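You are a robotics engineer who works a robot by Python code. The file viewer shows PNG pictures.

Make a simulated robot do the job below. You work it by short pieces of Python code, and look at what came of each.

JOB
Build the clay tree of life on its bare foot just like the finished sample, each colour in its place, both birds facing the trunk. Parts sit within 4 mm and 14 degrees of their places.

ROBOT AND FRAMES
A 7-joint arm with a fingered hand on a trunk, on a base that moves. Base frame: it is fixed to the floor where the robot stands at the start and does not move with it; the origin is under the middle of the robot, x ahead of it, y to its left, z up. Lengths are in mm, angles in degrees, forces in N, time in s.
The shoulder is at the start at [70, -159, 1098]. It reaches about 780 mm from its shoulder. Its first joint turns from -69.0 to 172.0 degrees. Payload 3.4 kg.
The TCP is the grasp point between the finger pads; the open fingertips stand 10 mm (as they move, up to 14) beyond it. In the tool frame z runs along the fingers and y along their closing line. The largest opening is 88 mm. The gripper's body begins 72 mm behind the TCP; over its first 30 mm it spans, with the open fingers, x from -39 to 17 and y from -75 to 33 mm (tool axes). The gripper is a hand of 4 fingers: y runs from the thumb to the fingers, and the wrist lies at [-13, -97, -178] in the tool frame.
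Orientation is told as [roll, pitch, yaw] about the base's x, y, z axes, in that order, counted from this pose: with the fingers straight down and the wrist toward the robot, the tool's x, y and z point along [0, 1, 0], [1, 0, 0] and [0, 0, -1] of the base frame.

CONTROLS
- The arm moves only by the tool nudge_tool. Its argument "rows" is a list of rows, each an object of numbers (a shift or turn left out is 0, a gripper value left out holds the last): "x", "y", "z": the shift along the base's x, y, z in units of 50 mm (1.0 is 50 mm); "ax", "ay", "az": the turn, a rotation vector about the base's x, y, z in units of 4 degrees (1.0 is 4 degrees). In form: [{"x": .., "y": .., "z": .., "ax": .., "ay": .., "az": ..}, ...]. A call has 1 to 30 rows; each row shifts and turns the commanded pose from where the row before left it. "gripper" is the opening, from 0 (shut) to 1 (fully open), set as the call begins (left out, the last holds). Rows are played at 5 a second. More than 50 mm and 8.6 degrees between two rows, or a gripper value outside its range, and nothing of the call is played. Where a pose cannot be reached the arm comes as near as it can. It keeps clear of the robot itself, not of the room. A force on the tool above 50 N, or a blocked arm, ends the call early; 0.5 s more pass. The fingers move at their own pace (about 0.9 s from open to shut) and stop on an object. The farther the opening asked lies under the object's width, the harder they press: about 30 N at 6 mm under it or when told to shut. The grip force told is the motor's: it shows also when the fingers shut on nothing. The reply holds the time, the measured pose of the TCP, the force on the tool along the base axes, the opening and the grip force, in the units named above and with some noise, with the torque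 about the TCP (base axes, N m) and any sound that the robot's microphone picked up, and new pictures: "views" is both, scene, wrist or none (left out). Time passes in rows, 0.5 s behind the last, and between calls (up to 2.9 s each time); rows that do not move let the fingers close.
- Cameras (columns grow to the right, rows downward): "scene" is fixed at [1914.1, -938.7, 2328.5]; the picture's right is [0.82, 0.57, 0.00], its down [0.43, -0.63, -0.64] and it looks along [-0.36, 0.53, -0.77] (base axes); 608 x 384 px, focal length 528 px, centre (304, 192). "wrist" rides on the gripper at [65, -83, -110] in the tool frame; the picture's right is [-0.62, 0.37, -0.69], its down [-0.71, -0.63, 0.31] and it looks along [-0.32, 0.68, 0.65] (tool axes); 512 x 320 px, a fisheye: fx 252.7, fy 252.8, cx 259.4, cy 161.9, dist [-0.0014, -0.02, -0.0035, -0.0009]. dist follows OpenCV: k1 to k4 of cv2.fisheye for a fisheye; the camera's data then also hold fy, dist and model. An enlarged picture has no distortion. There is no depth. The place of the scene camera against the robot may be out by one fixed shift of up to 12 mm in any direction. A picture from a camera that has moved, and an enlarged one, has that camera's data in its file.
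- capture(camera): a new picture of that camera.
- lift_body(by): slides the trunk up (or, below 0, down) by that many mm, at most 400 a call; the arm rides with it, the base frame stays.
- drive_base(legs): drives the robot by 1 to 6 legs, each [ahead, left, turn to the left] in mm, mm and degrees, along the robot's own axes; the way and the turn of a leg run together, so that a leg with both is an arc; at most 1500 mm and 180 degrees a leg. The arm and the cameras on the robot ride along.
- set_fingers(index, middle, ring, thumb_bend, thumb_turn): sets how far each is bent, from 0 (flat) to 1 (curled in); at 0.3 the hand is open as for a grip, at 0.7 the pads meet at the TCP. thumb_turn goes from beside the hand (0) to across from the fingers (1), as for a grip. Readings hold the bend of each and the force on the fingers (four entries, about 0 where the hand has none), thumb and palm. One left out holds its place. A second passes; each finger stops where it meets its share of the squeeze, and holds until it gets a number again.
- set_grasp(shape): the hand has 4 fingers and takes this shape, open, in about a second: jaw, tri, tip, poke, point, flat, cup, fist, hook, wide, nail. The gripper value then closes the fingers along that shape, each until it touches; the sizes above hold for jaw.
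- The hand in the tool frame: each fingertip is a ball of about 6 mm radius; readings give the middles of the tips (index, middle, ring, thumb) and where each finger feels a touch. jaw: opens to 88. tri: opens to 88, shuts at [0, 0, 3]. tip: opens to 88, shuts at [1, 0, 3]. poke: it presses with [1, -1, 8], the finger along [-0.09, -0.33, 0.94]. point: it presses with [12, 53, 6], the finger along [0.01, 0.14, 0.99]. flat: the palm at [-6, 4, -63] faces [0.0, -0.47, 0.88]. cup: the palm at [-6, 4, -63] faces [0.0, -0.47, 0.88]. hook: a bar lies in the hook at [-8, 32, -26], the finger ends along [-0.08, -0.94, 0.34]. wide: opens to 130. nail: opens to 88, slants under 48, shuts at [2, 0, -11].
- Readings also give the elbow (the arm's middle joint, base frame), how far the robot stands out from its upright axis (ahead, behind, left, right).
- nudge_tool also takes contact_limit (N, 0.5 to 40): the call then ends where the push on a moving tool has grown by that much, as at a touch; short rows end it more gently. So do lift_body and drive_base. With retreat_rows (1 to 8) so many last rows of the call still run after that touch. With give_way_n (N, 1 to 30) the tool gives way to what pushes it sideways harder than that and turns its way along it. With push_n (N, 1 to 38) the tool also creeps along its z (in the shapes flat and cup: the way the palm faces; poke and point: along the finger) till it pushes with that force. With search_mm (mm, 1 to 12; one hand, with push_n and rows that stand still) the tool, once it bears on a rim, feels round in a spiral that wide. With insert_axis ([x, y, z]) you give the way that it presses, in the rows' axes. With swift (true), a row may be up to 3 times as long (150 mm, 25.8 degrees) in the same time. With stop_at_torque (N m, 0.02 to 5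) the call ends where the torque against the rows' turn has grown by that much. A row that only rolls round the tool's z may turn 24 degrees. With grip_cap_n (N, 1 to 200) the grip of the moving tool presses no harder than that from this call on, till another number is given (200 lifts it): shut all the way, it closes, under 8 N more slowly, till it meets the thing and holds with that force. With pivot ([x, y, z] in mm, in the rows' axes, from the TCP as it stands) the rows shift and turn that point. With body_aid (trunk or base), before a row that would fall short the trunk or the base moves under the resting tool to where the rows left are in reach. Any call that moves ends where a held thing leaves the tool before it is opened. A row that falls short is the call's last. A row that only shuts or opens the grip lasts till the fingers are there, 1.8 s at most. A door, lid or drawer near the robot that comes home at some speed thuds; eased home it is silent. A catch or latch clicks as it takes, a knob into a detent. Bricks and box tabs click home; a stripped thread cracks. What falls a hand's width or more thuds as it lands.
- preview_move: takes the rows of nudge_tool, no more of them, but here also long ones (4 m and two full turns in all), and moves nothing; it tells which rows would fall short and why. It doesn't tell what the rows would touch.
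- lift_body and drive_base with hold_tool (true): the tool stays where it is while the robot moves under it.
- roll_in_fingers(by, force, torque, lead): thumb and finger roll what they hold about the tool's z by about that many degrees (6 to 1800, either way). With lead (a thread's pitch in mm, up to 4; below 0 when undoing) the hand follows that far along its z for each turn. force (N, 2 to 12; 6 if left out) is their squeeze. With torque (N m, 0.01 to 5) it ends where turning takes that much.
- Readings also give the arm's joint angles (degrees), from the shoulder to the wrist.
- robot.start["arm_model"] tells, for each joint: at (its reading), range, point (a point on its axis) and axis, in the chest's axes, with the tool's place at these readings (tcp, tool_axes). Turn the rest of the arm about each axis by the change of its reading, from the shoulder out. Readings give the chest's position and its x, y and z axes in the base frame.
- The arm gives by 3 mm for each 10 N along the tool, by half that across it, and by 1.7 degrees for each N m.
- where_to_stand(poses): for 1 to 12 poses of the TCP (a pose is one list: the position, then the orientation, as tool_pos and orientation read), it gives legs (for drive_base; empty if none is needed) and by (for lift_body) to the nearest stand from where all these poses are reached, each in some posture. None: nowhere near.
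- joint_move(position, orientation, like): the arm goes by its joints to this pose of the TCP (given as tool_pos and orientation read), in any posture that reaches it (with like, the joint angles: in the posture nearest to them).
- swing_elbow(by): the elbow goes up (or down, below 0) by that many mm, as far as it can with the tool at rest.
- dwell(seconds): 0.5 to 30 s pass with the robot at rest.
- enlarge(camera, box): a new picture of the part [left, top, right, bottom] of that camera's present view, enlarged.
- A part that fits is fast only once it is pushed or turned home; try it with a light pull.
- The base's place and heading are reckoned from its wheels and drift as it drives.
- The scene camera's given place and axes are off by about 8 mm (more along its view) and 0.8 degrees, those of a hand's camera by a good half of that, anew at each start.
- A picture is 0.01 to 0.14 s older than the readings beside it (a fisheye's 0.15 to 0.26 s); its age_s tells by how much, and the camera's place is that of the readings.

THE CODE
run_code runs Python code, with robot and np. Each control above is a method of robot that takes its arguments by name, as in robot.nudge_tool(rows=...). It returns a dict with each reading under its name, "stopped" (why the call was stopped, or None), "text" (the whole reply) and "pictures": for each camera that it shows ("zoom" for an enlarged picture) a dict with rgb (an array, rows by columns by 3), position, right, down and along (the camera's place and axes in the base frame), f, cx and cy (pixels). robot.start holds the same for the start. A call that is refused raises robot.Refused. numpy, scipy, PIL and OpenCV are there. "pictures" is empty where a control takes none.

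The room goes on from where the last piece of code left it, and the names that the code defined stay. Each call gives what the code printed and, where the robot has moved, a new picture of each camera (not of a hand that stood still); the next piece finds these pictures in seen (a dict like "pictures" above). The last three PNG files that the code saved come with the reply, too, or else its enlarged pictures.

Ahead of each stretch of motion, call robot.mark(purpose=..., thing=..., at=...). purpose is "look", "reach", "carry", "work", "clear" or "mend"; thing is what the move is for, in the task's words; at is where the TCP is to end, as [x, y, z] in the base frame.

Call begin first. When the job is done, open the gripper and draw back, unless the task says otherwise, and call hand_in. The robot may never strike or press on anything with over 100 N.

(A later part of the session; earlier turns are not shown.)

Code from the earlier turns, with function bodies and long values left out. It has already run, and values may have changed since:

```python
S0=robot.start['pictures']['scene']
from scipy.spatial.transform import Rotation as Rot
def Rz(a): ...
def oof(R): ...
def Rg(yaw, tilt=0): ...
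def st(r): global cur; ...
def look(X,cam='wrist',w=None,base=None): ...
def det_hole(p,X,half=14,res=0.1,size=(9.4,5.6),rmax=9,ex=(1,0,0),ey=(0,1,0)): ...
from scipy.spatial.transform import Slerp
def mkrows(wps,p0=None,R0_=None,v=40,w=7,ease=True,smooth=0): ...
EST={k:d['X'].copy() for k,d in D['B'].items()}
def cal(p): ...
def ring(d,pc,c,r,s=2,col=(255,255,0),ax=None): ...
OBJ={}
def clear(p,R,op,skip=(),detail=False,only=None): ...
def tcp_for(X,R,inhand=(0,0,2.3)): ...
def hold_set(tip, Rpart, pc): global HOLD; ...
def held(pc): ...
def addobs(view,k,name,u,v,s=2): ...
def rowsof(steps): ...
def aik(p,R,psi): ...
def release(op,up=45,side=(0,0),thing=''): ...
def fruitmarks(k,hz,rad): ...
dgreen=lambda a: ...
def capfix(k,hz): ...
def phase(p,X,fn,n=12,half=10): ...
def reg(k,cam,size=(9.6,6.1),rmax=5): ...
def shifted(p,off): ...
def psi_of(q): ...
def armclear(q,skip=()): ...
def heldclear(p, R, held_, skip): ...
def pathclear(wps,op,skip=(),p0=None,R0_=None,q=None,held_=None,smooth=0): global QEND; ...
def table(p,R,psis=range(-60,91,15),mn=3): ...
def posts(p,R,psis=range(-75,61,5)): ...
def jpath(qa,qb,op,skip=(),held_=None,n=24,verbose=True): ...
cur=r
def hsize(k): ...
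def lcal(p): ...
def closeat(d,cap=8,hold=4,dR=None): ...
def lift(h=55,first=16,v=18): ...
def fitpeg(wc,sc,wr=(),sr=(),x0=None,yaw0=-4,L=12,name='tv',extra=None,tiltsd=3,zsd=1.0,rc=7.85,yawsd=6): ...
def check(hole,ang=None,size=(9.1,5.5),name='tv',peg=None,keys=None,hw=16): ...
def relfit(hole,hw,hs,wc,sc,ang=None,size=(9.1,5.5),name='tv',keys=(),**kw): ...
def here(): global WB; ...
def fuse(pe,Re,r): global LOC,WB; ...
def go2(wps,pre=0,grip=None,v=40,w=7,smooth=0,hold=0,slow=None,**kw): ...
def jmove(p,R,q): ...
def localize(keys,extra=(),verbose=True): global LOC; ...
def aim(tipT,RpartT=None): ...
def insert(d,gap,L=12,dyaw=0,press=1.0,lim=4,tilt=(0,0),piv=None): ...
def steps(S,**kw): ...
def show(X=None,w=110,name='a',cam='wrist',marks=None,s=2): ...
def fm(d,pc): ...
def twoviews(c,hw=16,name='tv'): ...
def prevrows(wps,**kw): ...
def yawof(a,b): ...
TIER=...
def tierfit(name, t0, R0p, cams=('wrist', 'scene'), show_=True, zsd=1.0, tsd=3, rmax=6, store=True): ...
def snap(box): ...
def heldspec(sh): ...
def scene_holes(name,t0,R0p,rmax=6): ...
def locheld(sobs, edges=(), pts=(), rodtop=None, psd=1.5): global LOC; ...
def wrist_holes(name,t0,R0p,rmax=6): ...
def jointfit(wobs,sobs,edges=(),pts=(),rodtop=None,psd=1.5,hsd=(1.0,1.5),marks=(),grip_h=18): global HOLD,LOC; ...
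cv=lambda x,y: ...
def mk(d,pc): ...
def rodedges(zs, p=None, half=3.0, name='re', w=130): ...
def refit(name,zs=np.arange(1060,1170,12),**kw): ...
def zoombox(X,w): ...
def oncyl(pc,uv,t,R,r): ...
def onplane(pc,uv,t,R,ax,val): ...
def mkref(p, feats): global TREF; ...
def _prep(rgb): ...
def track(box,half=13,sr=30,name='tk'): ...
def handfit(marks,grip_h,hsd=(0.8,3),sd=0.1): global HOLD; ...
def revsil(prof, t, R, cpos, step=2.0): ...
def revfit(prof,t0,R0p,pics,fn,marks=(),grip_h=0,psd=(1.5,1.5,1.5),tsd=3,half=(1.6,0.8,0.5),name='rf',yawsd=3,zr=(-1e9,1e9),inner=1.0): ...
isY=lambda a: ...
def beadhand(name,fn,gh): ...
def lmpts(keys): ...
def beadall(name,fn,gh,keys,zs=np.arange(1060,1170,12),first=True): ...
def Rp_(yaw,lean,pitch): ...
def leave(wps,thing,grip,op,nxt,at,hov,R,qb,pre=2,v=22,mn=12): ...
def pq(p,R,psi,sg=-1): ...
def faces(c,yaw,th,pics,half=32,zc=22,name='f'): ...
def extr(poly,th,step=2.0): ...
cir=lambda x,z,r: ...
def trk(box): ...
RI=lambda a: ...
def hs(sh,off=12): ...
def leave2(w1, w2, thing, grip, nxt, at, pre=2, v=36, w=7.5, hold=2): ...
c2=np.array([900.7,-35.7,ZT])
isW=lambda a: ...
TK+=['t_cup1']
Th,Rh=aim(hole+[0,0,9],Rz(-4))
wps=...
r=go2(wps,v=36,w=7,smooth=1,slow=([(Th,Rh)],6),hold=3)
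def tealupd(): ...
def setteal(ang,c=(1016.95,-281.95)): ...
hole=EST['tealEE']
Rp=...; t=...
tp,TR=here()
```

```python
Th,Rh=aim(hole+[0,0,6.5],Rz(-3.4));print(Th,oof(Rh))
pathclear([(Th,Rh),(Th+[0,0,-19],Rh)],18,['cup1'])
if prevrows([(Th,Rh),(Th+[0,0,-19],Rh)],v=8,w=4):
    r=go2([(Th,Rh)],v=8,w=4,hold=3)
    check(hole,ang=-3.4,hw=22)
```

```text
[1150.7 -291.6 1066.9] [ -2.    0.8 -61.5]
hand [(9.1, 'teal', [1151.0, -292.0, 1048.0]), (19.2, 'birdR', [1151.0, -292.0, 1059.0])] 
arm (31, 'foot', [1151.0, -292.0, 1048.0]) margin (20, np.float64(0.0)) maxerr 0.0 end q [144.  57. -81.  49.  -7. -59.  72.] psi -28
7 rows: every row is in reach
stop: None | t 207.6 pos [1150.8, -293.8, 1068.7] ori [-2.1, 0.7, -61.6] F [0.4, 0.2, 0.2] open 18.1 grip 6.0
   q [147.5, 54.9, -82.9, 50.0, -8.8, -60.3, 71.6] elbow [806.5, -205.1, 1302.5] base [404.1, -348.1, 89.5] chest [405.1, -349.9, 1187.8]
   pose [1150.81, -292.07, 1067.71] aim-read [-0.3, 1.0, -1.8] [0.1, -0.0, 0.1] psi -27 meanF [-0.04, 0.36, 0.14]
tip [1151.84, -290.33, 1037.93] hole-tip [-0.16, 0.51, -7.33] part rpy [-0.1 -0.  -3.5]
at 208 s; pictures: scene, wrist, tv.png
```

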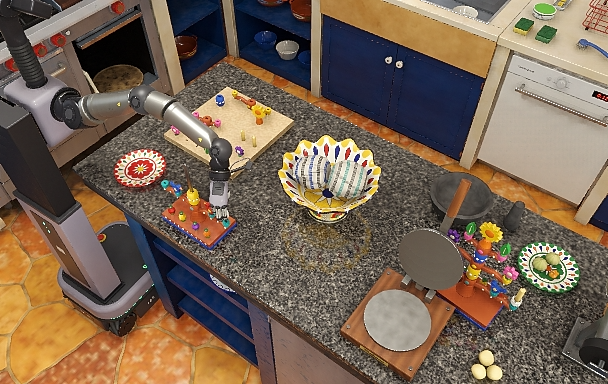

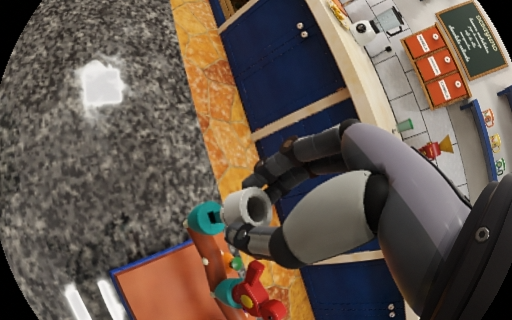

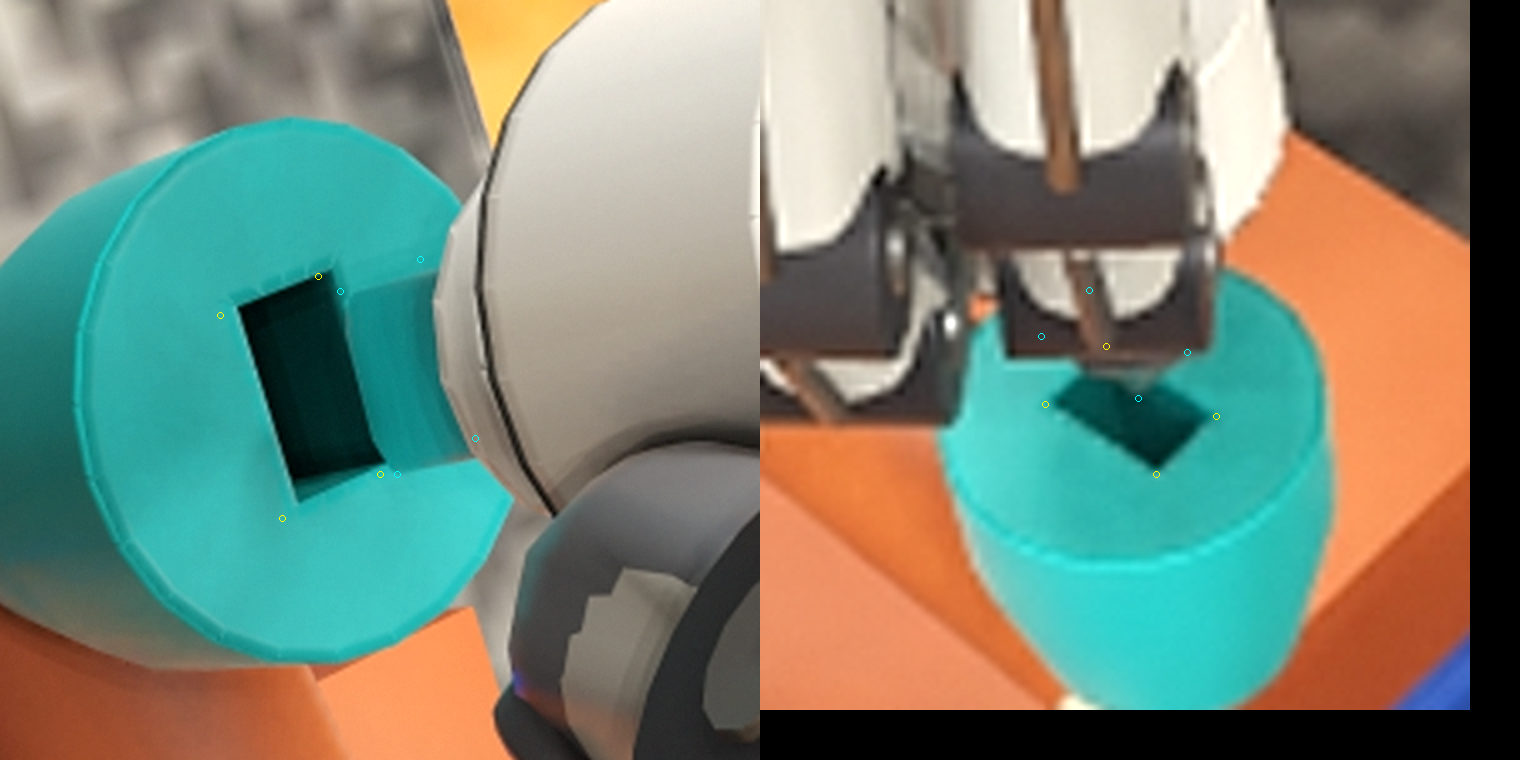

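```python
t,Rp=relfit(hole,dict(NE=(236,308),NW=(298,502),SE=(331,270)),dict(SW=(1051,404),SE=(1157,471),NE=(1210,417)),dict(NE=(344,296),NW=(392,473)),dict(SE=(1140,398)),ang=-3.4,wr=[(455,225),(438,280),(440,345),(460,420),(500,485)],tiltsd=0.5,yawsd=2)
d=hole-t
if np.hypot(*d[:2])<2:
    r=insert(d[:2],-d[2],L=12,press=0.8,lim=4)
    show(hole+[0,0,15],w=50,name='b',cam='scene');show(hole+[0,0,10],w=110,name='a')
```

```text
localize ['NE', 'NW', 'SE'] pose [1150.67, -291.32, 1067.56] shift [-0.14, 0.76, -0.15] rot [-0.0, -0.01, 0.0] res [0.12, 0.26, 0.15]
  scene shift px [-0.5 -0.9]
peg [1151.55, -289.95, 1037.38, 0.46, -0.23, -4.04] sd [0.12, 0.15, 0.21, 0.42, 0.44, 1.36] rms 0.56 vs guess [-0.15, -0.37, -0.4]
hole-tip [0.12, 0.13, -6.78]
stop: None | t 210.5 pos [1150.7, -293.8, 1047.4] ori [-2.1, 0.6, -61.6] F [-0.3, -0.7, 0.2] open 16.8 grip 5.8
   q [145.5, 56.4, -81.0, 50.4, -8.9, -58.3, 72.8] elbow [809.9, -204.2, 1291.1] base [404.1, -348.1, 89.6] chest [405.0, -349.9, 1187.8]
   pose [1150.88, -291.7, 1048.08] aim-read [-0.2, 1.1, -0.2] [0.1, 0.0, 0.0] psi -27 meanF [-0.21, 0.0, 0.08]
   moved [0.2, -0.4, -19.5] of [0.1, 0.1, -19.6]
at 210 s; pictures: scene, wrist, b.png, a.png
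```

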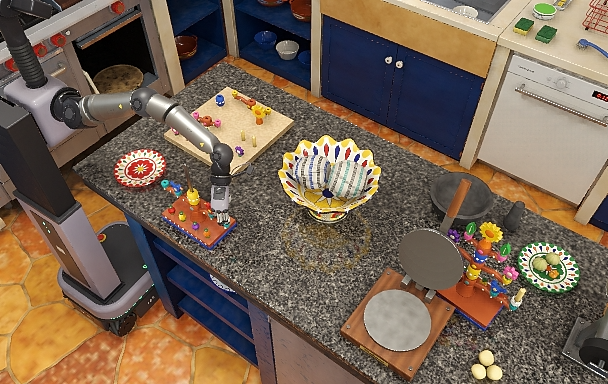

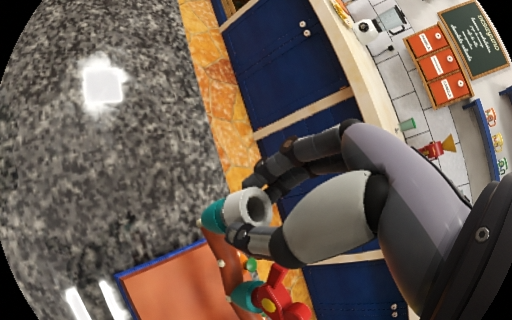

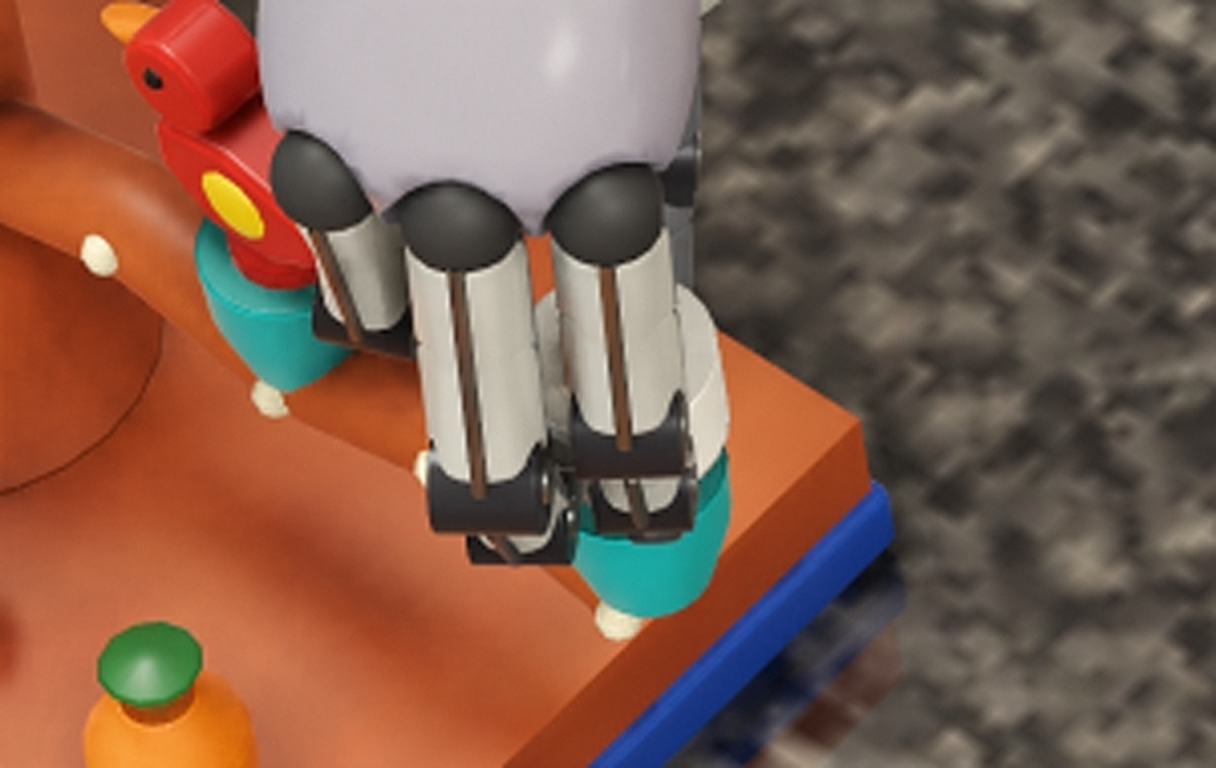

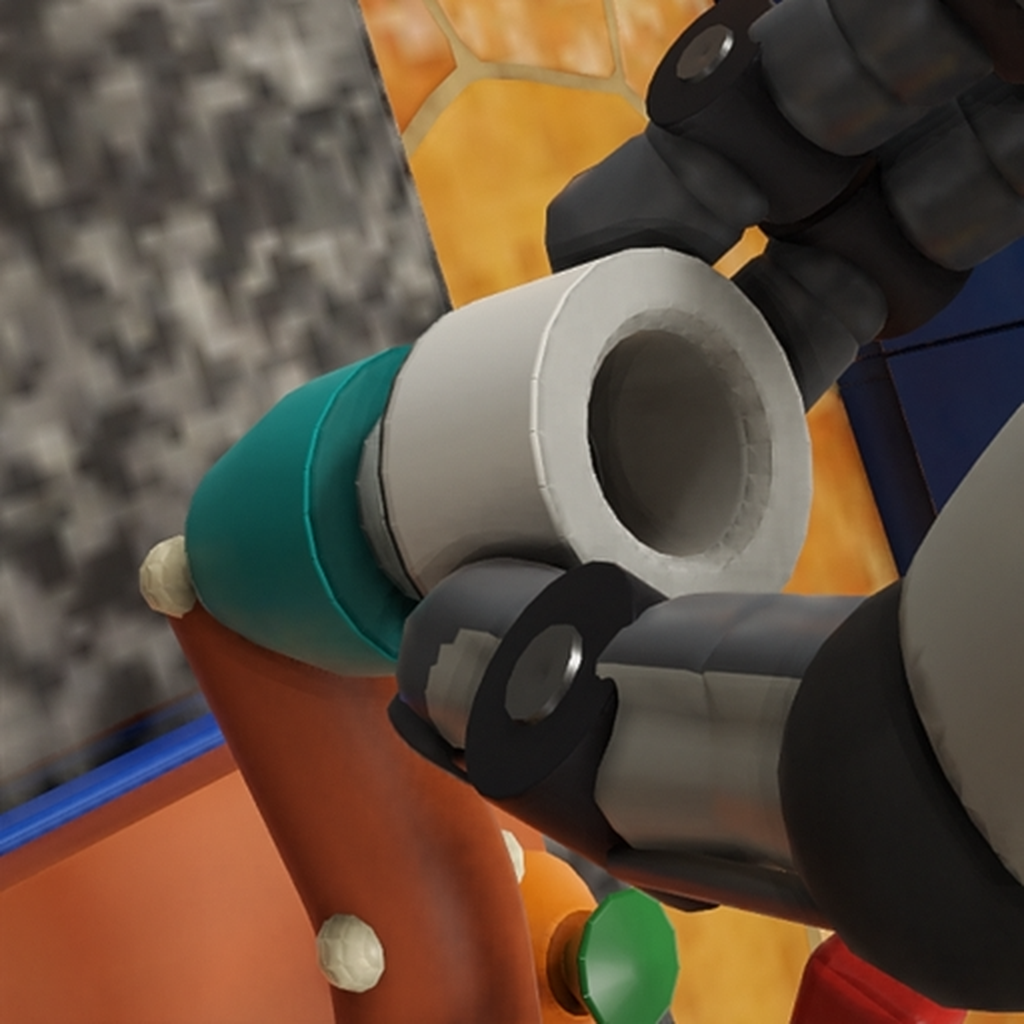

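```python
OBJ['cup1']=('cup',EST['tealEE'].copy(),0)
tp,TR=here()
pk=c2+[0,0,17.3];Rk=Rg(-88,-1);Tk=tcp_for(pk,Rk,(0,-0.5,2.6));hov=Tk+[0,0,55]
print(clear(Tk,Rk,36,['tray'],detail=True),clear(tcp_for(EST['tealWW']+[0,0,17.3],Rk),Rk,36,['cup2'],detail=True))
sl=Slerp([0,1],Rot.from_matrix([TR,Rk]))
w1=[(tp+[0,0,42],TR)];w2=[(tp+[-2,35,75],RI(0.06)),(np.array([1100,-130,1120]),RI(0.4)),(hov+[35,-10,30],RI(0.95)),(hov,Rk)]
pathclear(w1+w2,36,[]);prevrows(w1+w2+[(Tk,Rk)],v=36,w=7.5,smooth=1)
table(Tk,Rk,range(-60,31,15),mn=6)
```

```text
{'cup2': np.float64(4.6), 'leaf2': np.float64(22.7), 'flV': np.float64(37.4), 'cand2': np.float64(60.9)} {'teal': np.float64(15.0), 'birdB': np.float64(26.4), 'frR': np.float64(69.1), 'foot': np.float64(85.8)}
hand [(4.8, 'cup1', [1151.0, -292.0, 1062.0]), (13.7, 'cup1', [1151.0, -292.0, 1076.0])] 
arm (37, 'foot', [1151.0, -292.0, 1062.0]) margin (17, np.float64(0.0)) maxerr 0.0 end q [120.  10. -59.  81.  15. -78. 116.] psi -44
16 rows: every row is in reach
-60 [([105, 7, -65, 81, -148, 77, -71], 15), ([105, 7, -65, 81, 32, -77, 109], 29)]
-45 [([114, 12, -55, 81, 18, -73, 118], 34)]
-30 [([122, 18, -46, 81, 3, -72, 128], 41)]
-15 [([129, 25, -37, 81, -12, -72, 138], 34)]
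0 [([135, 34, -29, 81, 154, 75, -33], 9), ([135, 34, -29, 81, -26, -75, 147], 24)]
15 [([140, 43, -21, 81, 141, 80, -25], 23), ([140, 43, -21, 81, -39, -80, 155], 16)]
30 [([144, 52, -13, 81, 128, 87, -18], 25), ([144, 52, -13, 81, -52, -87, 162], 9)]
at 210 s; pictures: scene, wrist
```

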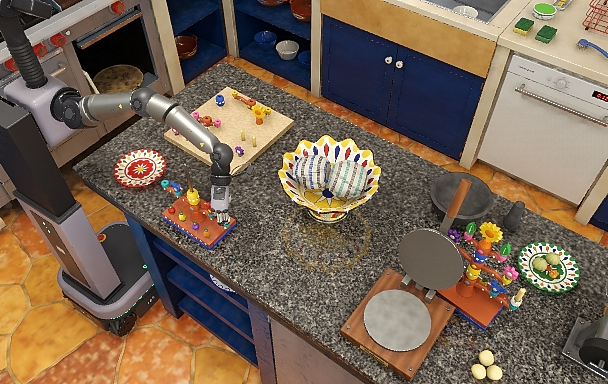

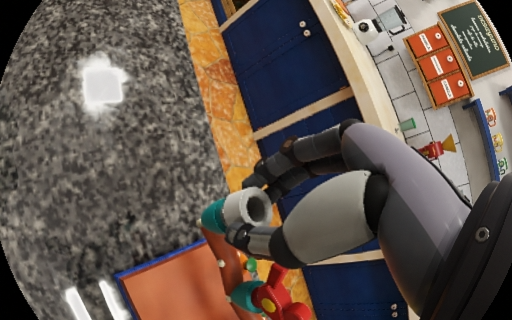

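```python
r=leave2(w1,w2,'candle cup',38/88,'candle cup',Tk)
localize(TK)
def mk(d,pc): ring(d,pc,c2+[0,0,24.8],12.9);ring(d,pc,c2+[0,0,9.7],12.9,col=(0,255,255))
show(pk,w=90,name='a',marks=mk)
def mk(d,pc): ring(d,pc,EST['tealEE']+[0,0,24.8],12.9);ring(d,pc,EST['tealEE'],7.85,col=(0,255,255))
show(EST['tealEE']+[-20,0,15],w=50,name='b',cam='scene',marks=mk)
```

```text
stop: None | t 212.9 pos [1150.4, -292.7, 1090.2] ori [-2.1, 0.7, -61.6] F [-0.7, 0.4, -0.9] open 39.6 grip 0.0
   q [149.1, 53.9, -85.0, 48.1, -8.0, -63.1, 69.8] elbow [807.0, -208.0, 1306.3] base [404.1, -348.1, 89.6] chest [405.0, -349.9, 1187.8]
stop: None | t 216.7 pos [901.1, -36.4, 1022.4] ori [-1.0, 0.2, -87.8] F [0.2, -0.2, 0.6] open 39.6 grip 0.1
   q [124.0, 11.2, -55.0, 82.0, 9.2, -77.3, 120.1] elbow [639.6, -46.4, 1325.7] base [404.1, -348.1, 89.6] chest [404.3, -347.6, 1189.2]
   pose [900.94, -35.63, 1022.26] aim-read [-0.4, -1.3, -1.2] [-0.2, 0.0, -0.2] psi -38 meanF [-0.13, -0.13, 0.0]
  localize ['t_frR', 't_frO', 't_birdB'] pose [900.29, -33.94, 1023.9] shift [-0.65, 1.69, 1.65] rot [-0.17, 0.05, -0.0] res [0.01, 0.1, 0.19]
at 217 s; pictures: scene, wrist, a.png, b.png
```

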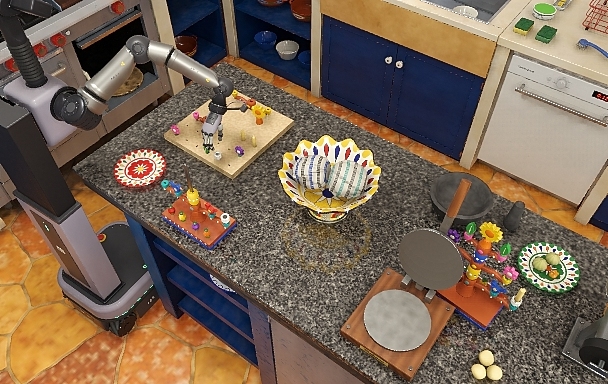

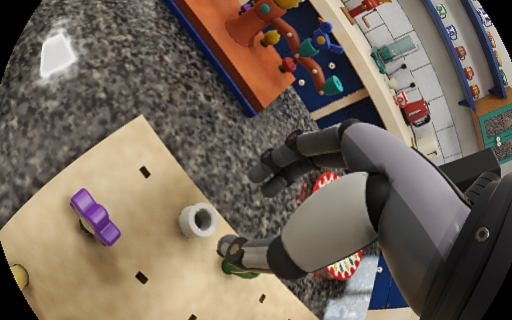

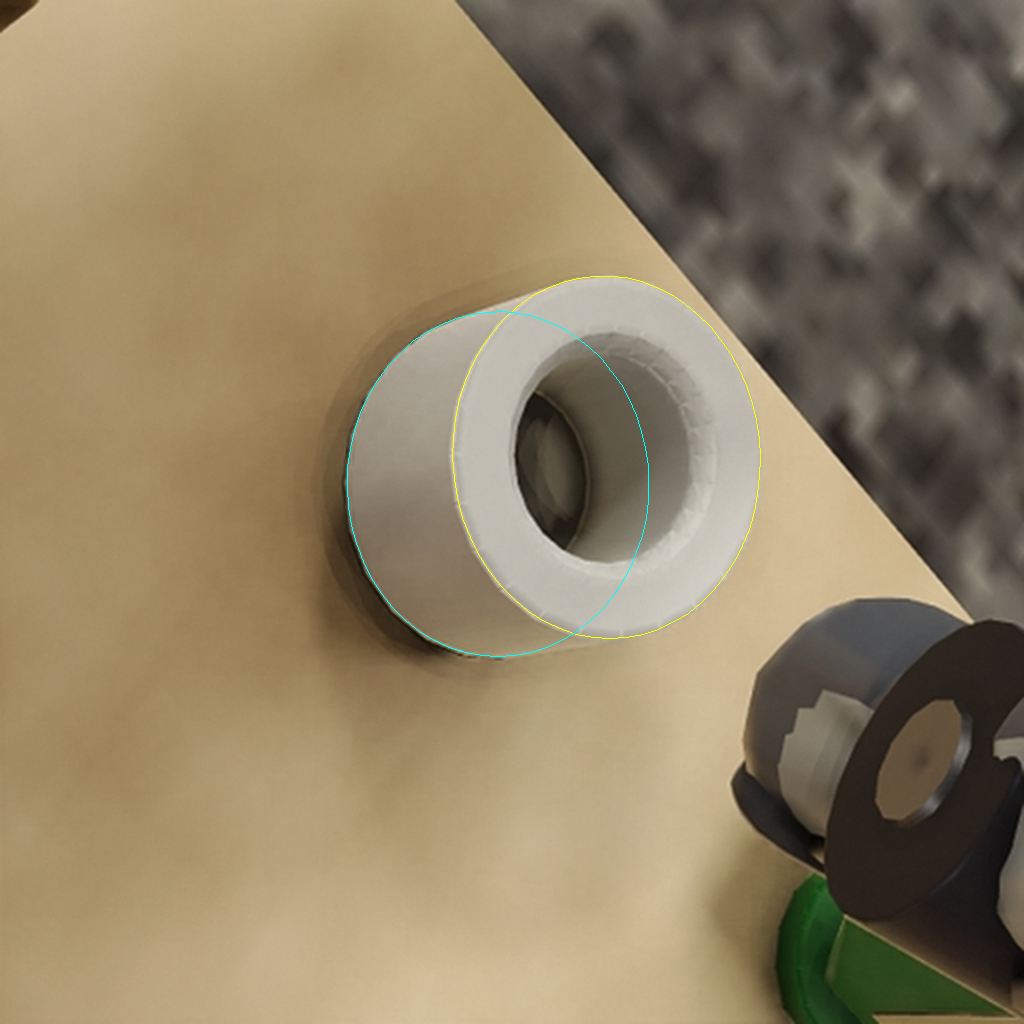

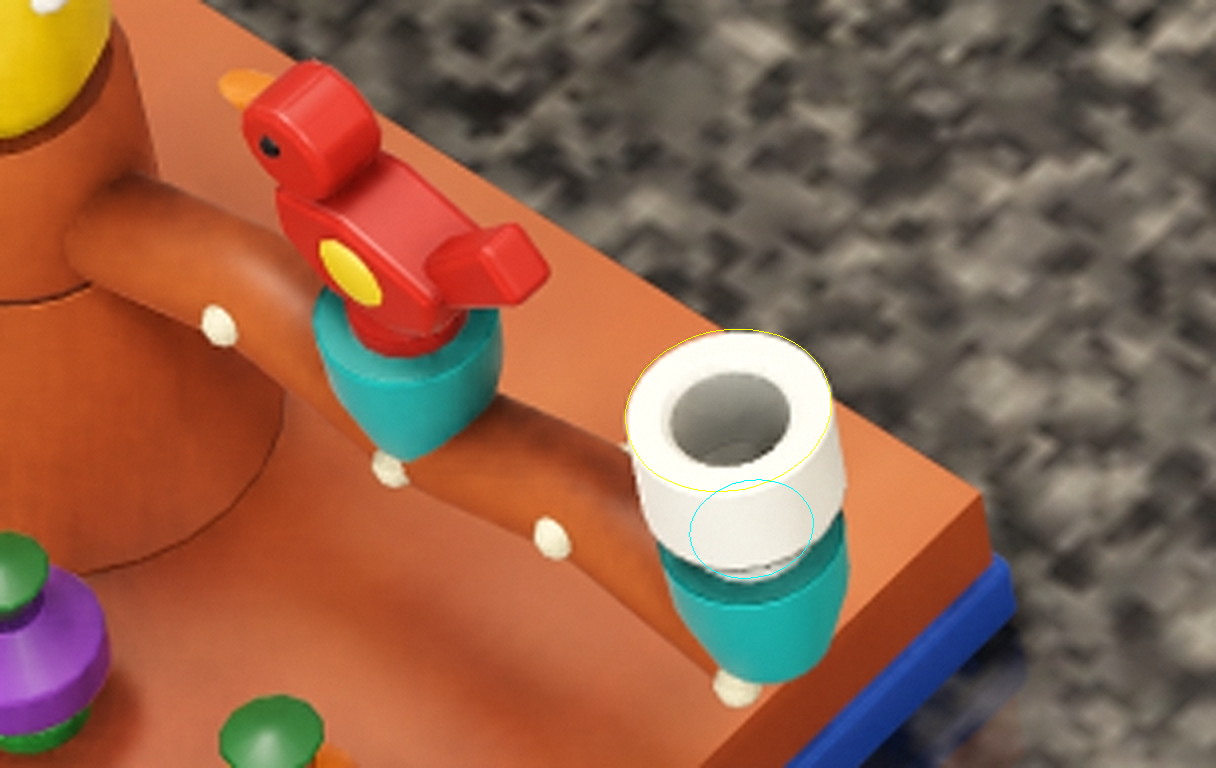

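```python
wps=[(Tk+[0,0,25],Rk),(Tk,Rk)]
r=go2(wps,v=15,hold=2)
localize(TK);tp,TR=here();print('in hand',TR.T@(pk-tp),Tk-tp)
d=Tk-tp
if np.linalg.norm(d)<3.5:
    r=closeat(d,cap=9,hold=4);localize(TK);hold_set(c2+[0,0,-12],Rz(-4.1),lcal(WB))
    def mk(d,pc): ring(d,pc,c2+[0,0,24.8],12.9);ring(d,pc,c2+[0,0,9.7],12.9,col=(0,255,255))
    show(pk,w=110,name='a',marks=mk)
    hole=EST['tealWW'];tp,TR=here();Th,Rh=aim(hole+[0,0,9],Rz(-3.4));print(Th,oof(Rh))
    wps=[(tp+[0,0,45],TR),(tp+[-3,-40,100],TR),(Th+[0,70,45],Rh),(Th+[0,0,16],Rh)]
    pathclear(wps,18,['cup2'],held_=hs('cup'));prevrows(wps+[(Th+[0,0,-23],Rh)],v=30,w=7.5,smooth=1)
```

```text
stop: None | t 218.1 pos [900.7, -38.3, 965.4] ori [-0.8, -0.2, -87.9] F [-0.2, 0.4, 0.2] open 39.6 grip 0.1
   q [117.2, 13.7, -51.2, 81.5, 11.7, -71.4, 122.2] elbow [653.1, -33.0, 1296.1] base [404.1, -348.1, 89.5] chest [404.3, -347.5, 1189.2]
   pose [901.04, -36.45, 965.77] aim-read [-0.6, 0.6, 2.1] [0.1, 0.2, -0.2] psi -39 meanF [-0.36, 0.45, -0.18]
  localize ['t_frR', 't_frO', 't_birdB'] pose [902.41, -37.02, 966.55] shift [1.37, -0.57, 0.79] rot [-0.09, 0.06, 0.08] res [0.09, 0.08, 0.09]
in hand [-1.6 -1.4  2.5] [-1.6  0.8  0.1]
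stop: None | t 219.7 pos [899.8, -38.3, 965.9] ori [-0.8, -0.2, -87.9] F [-0.5, -0.8, 0.2] open 21.6 grip 4.4
   q [117.3, 13.4, -51.1, 81.8, 11.8, -71.3, 122.3] elbow [651.3, -36.4, 1295.1] base [404.1, -348.1, 89.6] chest [404.3, -347.5, 1189.2]
   pose [900.31, -36.72, 965.94] aim-read [1.0, 1.2, 1.7] [0.0, 0.0, -0.1] psi -39 meanF [-0.14, -0.02, 0.02]
[0.8, 1.4, 0.1, 0.0, 2.2, 0.0] [[7.0, 14.9, 2.7], [-7.6, 13.5, 3.4], [-21.5, -5.9, -46.9], [-0.1, -19.5, 1.8]]
  localize ['t_frR', 't_frO', 't_birdB'] pose [900.2, -36.68, 965.62] shift [-0.11, 0.04, -0.33] rot [-0.1, 0.06, 0.1] res [0.12, 0.05, 0.1]
[ 882.4 -275.2 1070.4] [ -0.7  -0.2 -87.1]
hand [(25.3, 'tray', [900.0, -37.0, 979.0]), (32.3, 'birdB', [882.0, -275.0, 1086.0])] 
arm (115, 'cand1', [900.0, -37.0, 979.0]) margin (24, np.float64(0.0)) maxerr 0.0 end q [143.   6. -82. 121.  -2. -52.  95.] psi -37
held [(15.4, 'tray', [900.0, -37.0, 979.0]), (26.9, 'birdB', [882.0, -275.0, 1086.0])]
14 rows: every row is in reach
at 220 s; pictures: scene, wrist, a.png
```

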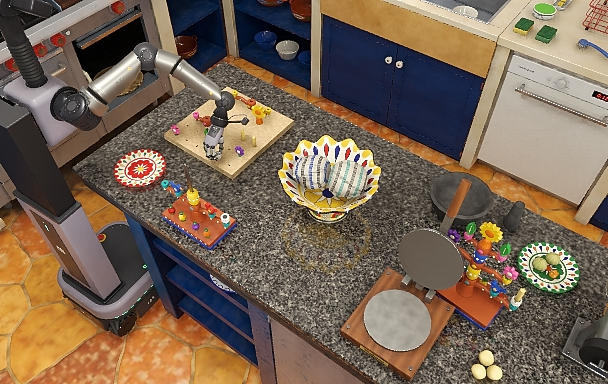

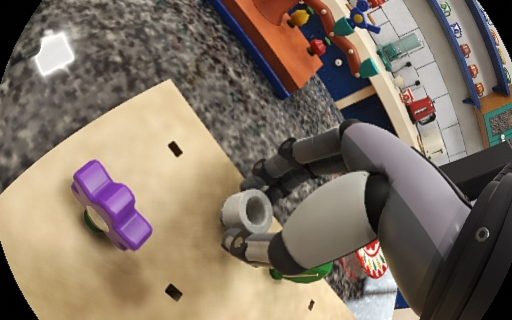

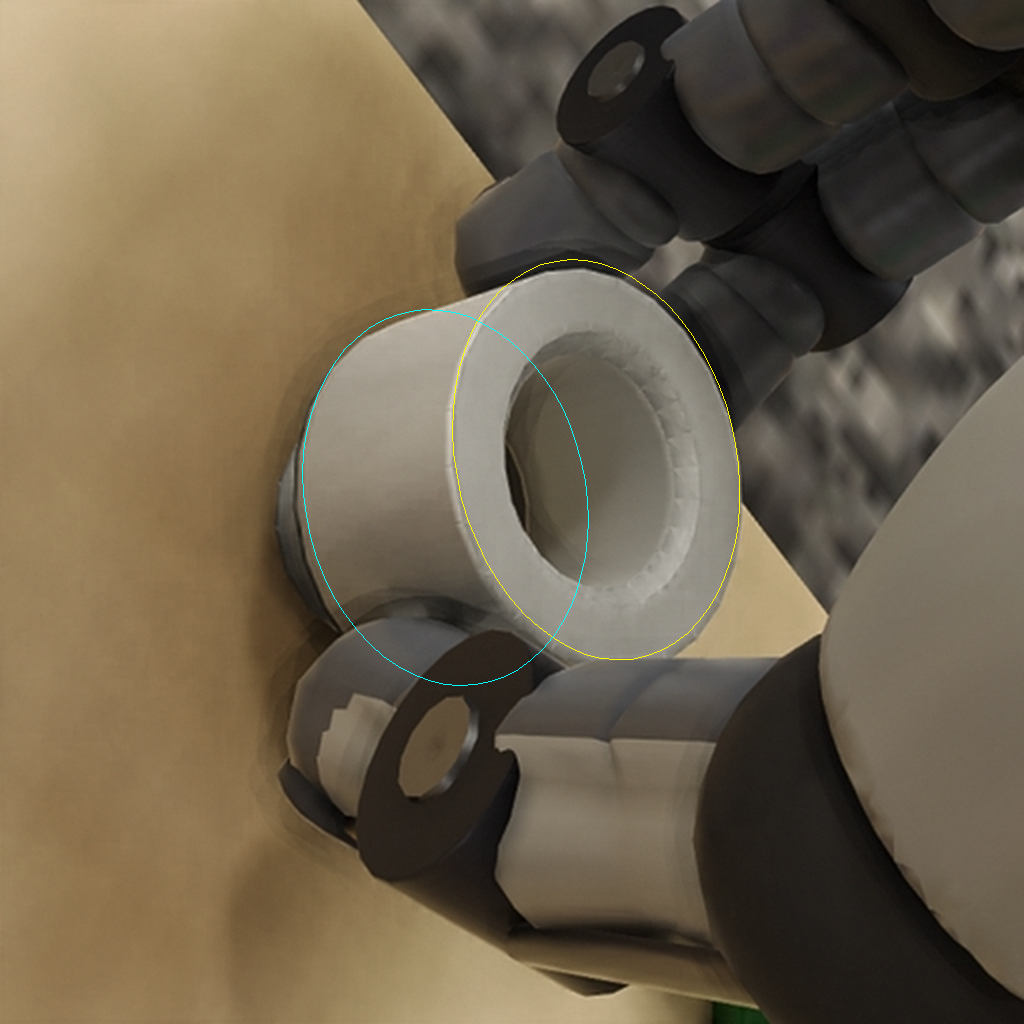

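```python
robot.mark(purpose='carry',thing='candle cup',at=(hole+[0,0,20]).round(1).tolist())
def carry(w2,final,pre=0,h=18,v=32,w=7,hold=3):
    tp,TR=here();rows1,p1,R1=mkrows([(tp+[0,0,h],TR)],v=9.1,ease=False);rows2,p2,R2=mkrows(w2,p0=p1,R0_=R1,v=v,w=w,smooth=1);rows3,pe,Re=mkrows([final],p0=p2,R0_=R2,v=6,ease=False)
    rows=[dict(x=0.0)]*pre+rows1+rows2+rows3+[dict(x=0.0)]*hold;assert len(rows)<=30,len(rows)
    r=st(robot.nudge_tool(rows=rows));fuse(pe,Re,r);print(r['fingertips'],r['finger forces']);return r
r=carry(wps,(Th,Rh),pre=2,v=30)
check(hole,ang=-3.4,keys=['tealWW'],hw=24)
```

```text
stop: None | t 224.2 pos [880.8, -278.1, 1069.8] ori [-0.8, -0.5, -87.2] F [0.5, -0.2, 0.3] open 18.8 grip 9.2
   q [146.1, 7.2, -79.6, 122.7, -6.7, -49.7, 101.4] elbow [626.9, -124.9, 1411.5] base [404.1, -348.1, 89.5] chest [405.8, -348.3, 1186.4]
   pose [881.55, -275.82, 1070.13] aim-read [2.0, 1.4, 0.6] [0.3, -0.1, 0.1] psi -33 meanF [0.15, -0.19, 0.07]
[[6.8, 12.7, 3.1], [-8.1, 12.4, 3.2], [-21.4, -3.2, -55.0], [0.1, -17.7, 2.5]] [4.4, 4.9, 0.0, 0.0, 8.4, 0.1]
  localize ['tealWW'] pose [881.88, -275.98, 1070.08] shift [0.33, -0.16, -0.05] rot [0.0, -0.0, 0.01] res [0.02]
tip [882.3, -275.14, 1039.25] hole-tip [0.62, 0.96, -8.65] part rpy [-0.3  0.1 -3.6]
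at 224 s; pictures: scene, wrist, tv.png
```

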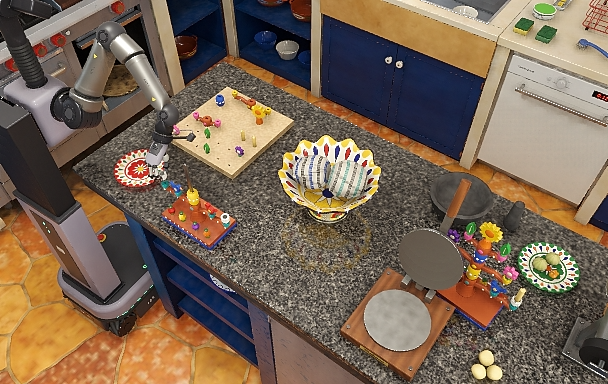

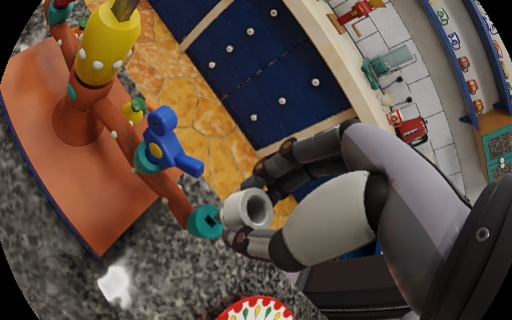

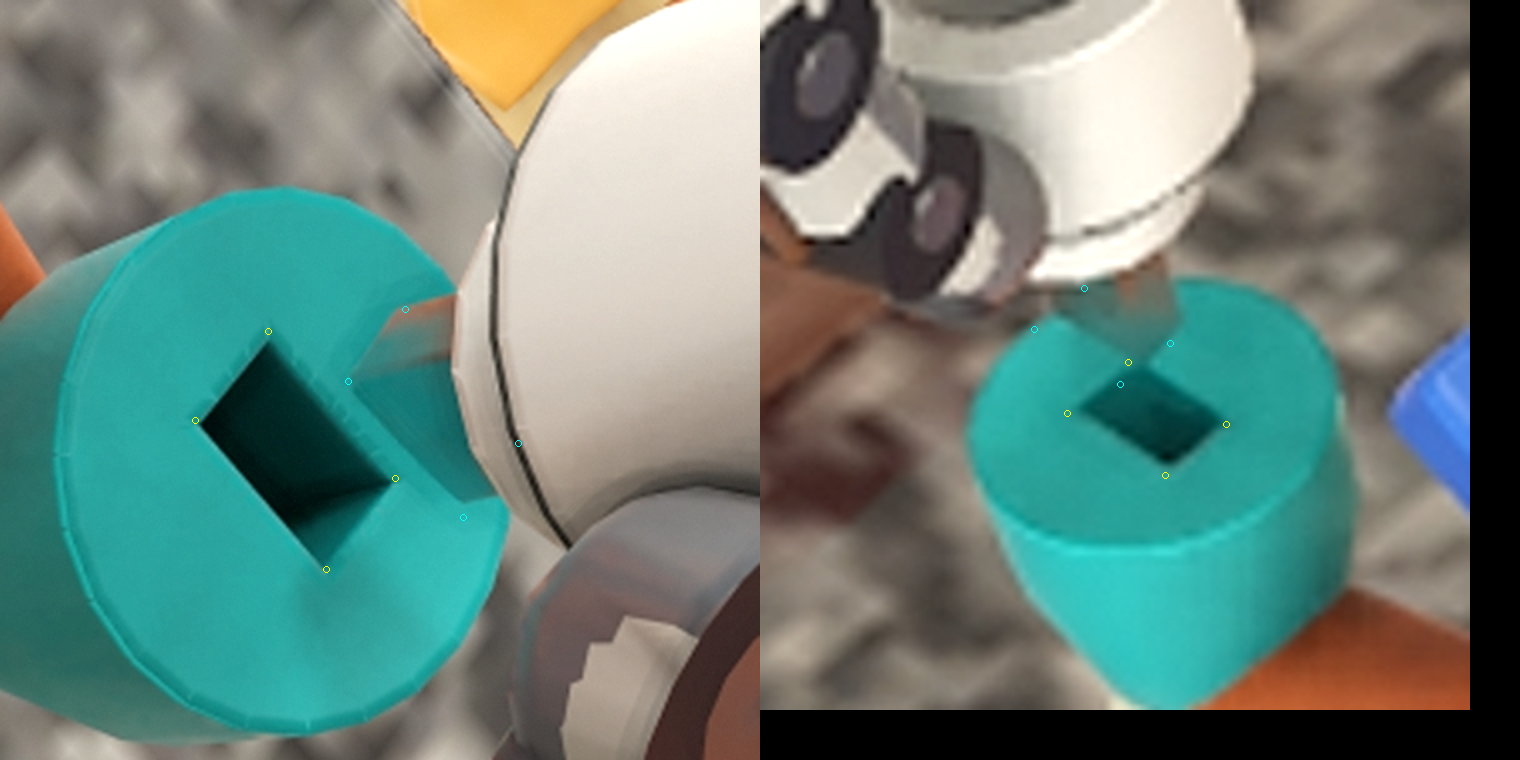

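```python
t,Rp=relfit(hole,dict(NE=(198,423),SE=(268,336),SW=(393,481),NW=(324,566)),dict(SW=(1077,410),SE=(1168,467),NE=(1224,421),NW=(1135,363)),dict(SE=(396,310),NE=(349,383),NW=(464,501)),dict(SW=(1056,312),SE=(1140,368),NE=(1180,327)),ang=-3.4,wr=[(490,222),(458,295),(453,370),(472,450),(510,510)],tiltsd=2,yawsd=4)
d=hole-t;e=Rot.from_matrix(Rz(-3.4)@Rp.T).as_rotvec(degrees=True);print(e)
if np.hypot(*d[:2])<2.5 and np.abs(e).max()<4:
    tp,TR=here();r=insert(d[:2],-d[2],L=12,press=0.8,lim=4,dyaw=e[2]*0.8,tilt=e[:2]*0.7,piv=t-tp)
    show(hole+[0,0,15],w=50,name='b',cam='scene');show(hole+[0,0,10],w=110,name='a')
```

```text
localize ['NE', 'SE', 'SW', 'NW'] pose [882.01, -275.91, 1070.33] shift [0.13, 0.07, 0.26] rot [-0.0, 0.0, 0.0] res [0.13, 0.13, 0.07, 0.22]
  scene shift px [ 3.8 -3.5]
peg [883.12, -274.55, 1040.45, 0.15, -0.11, -1.73] sd [0.11, 0.1, 0.16, 0.69, 0.65, 1.23] rms 0.86 vs guess [0.69, 0.52, 0.94]
hole-tip [-0.19, 0.37, -9.85]
[-0.1  0.1 -1.7]
stop: None | t 227.5 pos [881.4, -277.0, 1048.1] ori [-1.0, -0.5, -88.4] F [-0.9, 0.7, 0.5] open 17.3 grip 9.7
   q [144.7, 10.5, -77.4, 122.8, -6.2, -47.1, 104.3] elbow [640.2, -120.2, 1405.3] base [404.1, -348.1, 89.5] chest [403.1, -348.9, 1187.5]
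   pose [881.91, -275.73, 1047.63] aim-read [-0.2, 0.6, 0.1] [-0.1, -0.0, -0.2] psi -32 meanF [-0.71, -0.27, 0.32]
   moved [-0.1, 0.2, -22.7] of [-0.2, 0.4, -22.6]
at 228 s; pictures: scene, wrist, b.png, a.png
```

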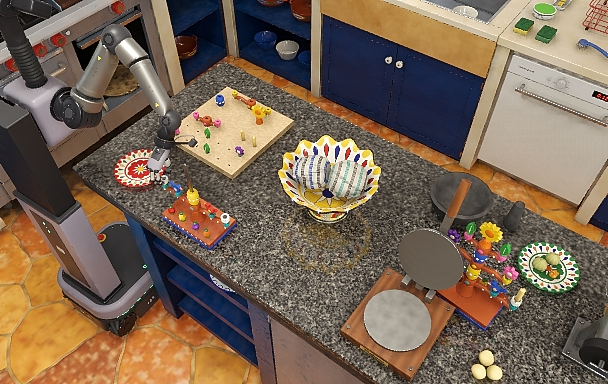

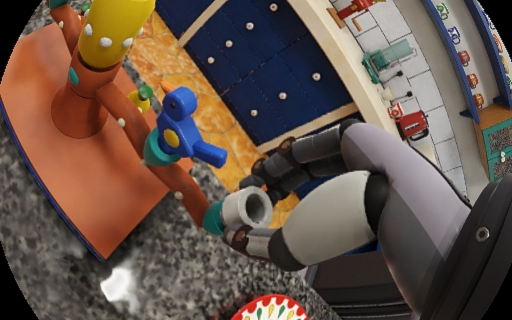

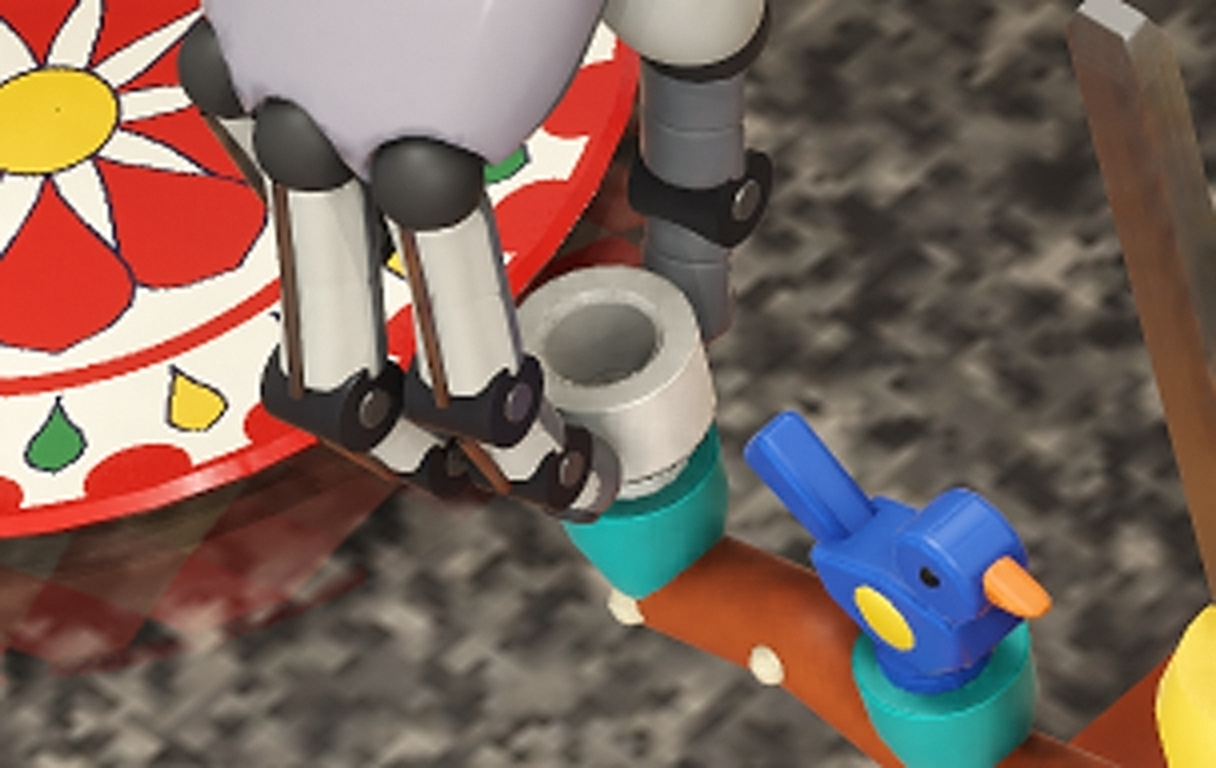

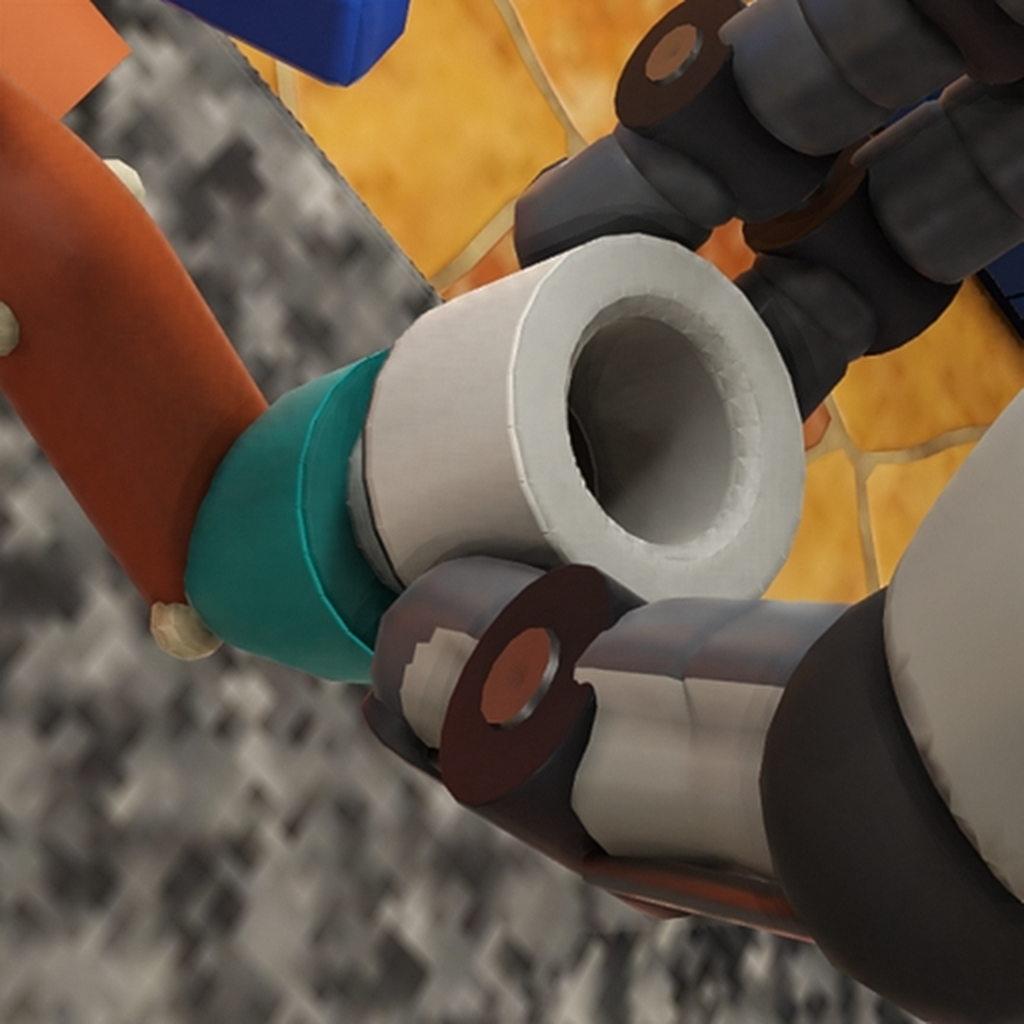

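```python
OBJ['cup2']=('cup',EST['tealWW'].copy(),0);EST['t_cup2']=c2.copy()
if 't_cup2' not in TK:TK+=['t_cup2']
tp,TR=here();k1=OBJ['cand1'][1].copy();k2=OBJ['cand2'][1].copy()
pk=k1+[0,0,23];Rk=Rg(-70,-1);Tk=tcp_for(pk,Rk,(0,-1.0,2.8));hov=Tk+[0,0,58]
for y in(-88,-70,-55):
    R=Rg(y,-1);T=tcp_for(pk,R);print(y,clear(T,R,28,['tray'],detail=True));table(T,R,range(-45,1,15),mn=6)
sl=Slerp([0,1],Rot.from_matrix([TR,Rk]))
w1=[(tp+[0,0,36],TR)];w2=[(tp+[5,40,60],RI(0.06)),(hov+[-5,-70,35],RI(0.85)),(hov,Rk)]
pathclear(w1+w2,36,[]);prevrows(w1+w2+[(Tk,Rk)],v=36,w=7.5,smooth=1)
```

```text
-88 {'cand1': np.float64(7.5), 'flV': np.float64(28.0), 'cand2': np.float64(37.4), 'sun': np.float64(37.6)}
-45 []
-30 []
-15 []
0 []
-70 {'cand1': np.float64(7.5), 'flV': np.float64(28.0), 'cand2': np.float64(29.6), 'sun': np.float64(36.7)}
-45 [([100, 20, -49, 38, 14, -90, 117], 22)]
-30 [([104, 23, -36, 38, 0, -89, 122], 22)]
-15 [([107, 28, -23, 38, -15, -90, 126], 22)]
0 [([108, 32, -10, 38, 151, 92, -49], 12), ([108, 32, -10, 38, -29, -92, 131], 22)]
-55 {'cand1': np.float64(7.6), 'cand2': np.float64(20.6), 'sun': np.float64(26.6), 'flV': np.float64(27.4)}
-45 [([106, 13, -50, 54, 11, -75, 105], 35)]
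-30 [([110, 18, -38, 54, -4, -74, 111], 38)]
-15 [([114, 23, -26, 54, -20, -76, 118], 38)]
0 [([117, 30, -14, 54, 146, 79, -56], 18), ([117, 30, -14, 54, -34, -79, 124], 36)]
hand [(3.9, 'cup2', [882.0, -276.0, 1061.0]), (12.3, 'cup2', [882.0, -276.0, 1075.0])] 
arm (129, 'foot', [882.0, -276.0, 1061.0]) margin (21, np.float64(0.0)) maxerr 0.0 end q [107.  19. -52.  39.  12. -94. 114.] psi -44
15 rows: every row is in reach
at 228 s; pictures: scene, wrist
```

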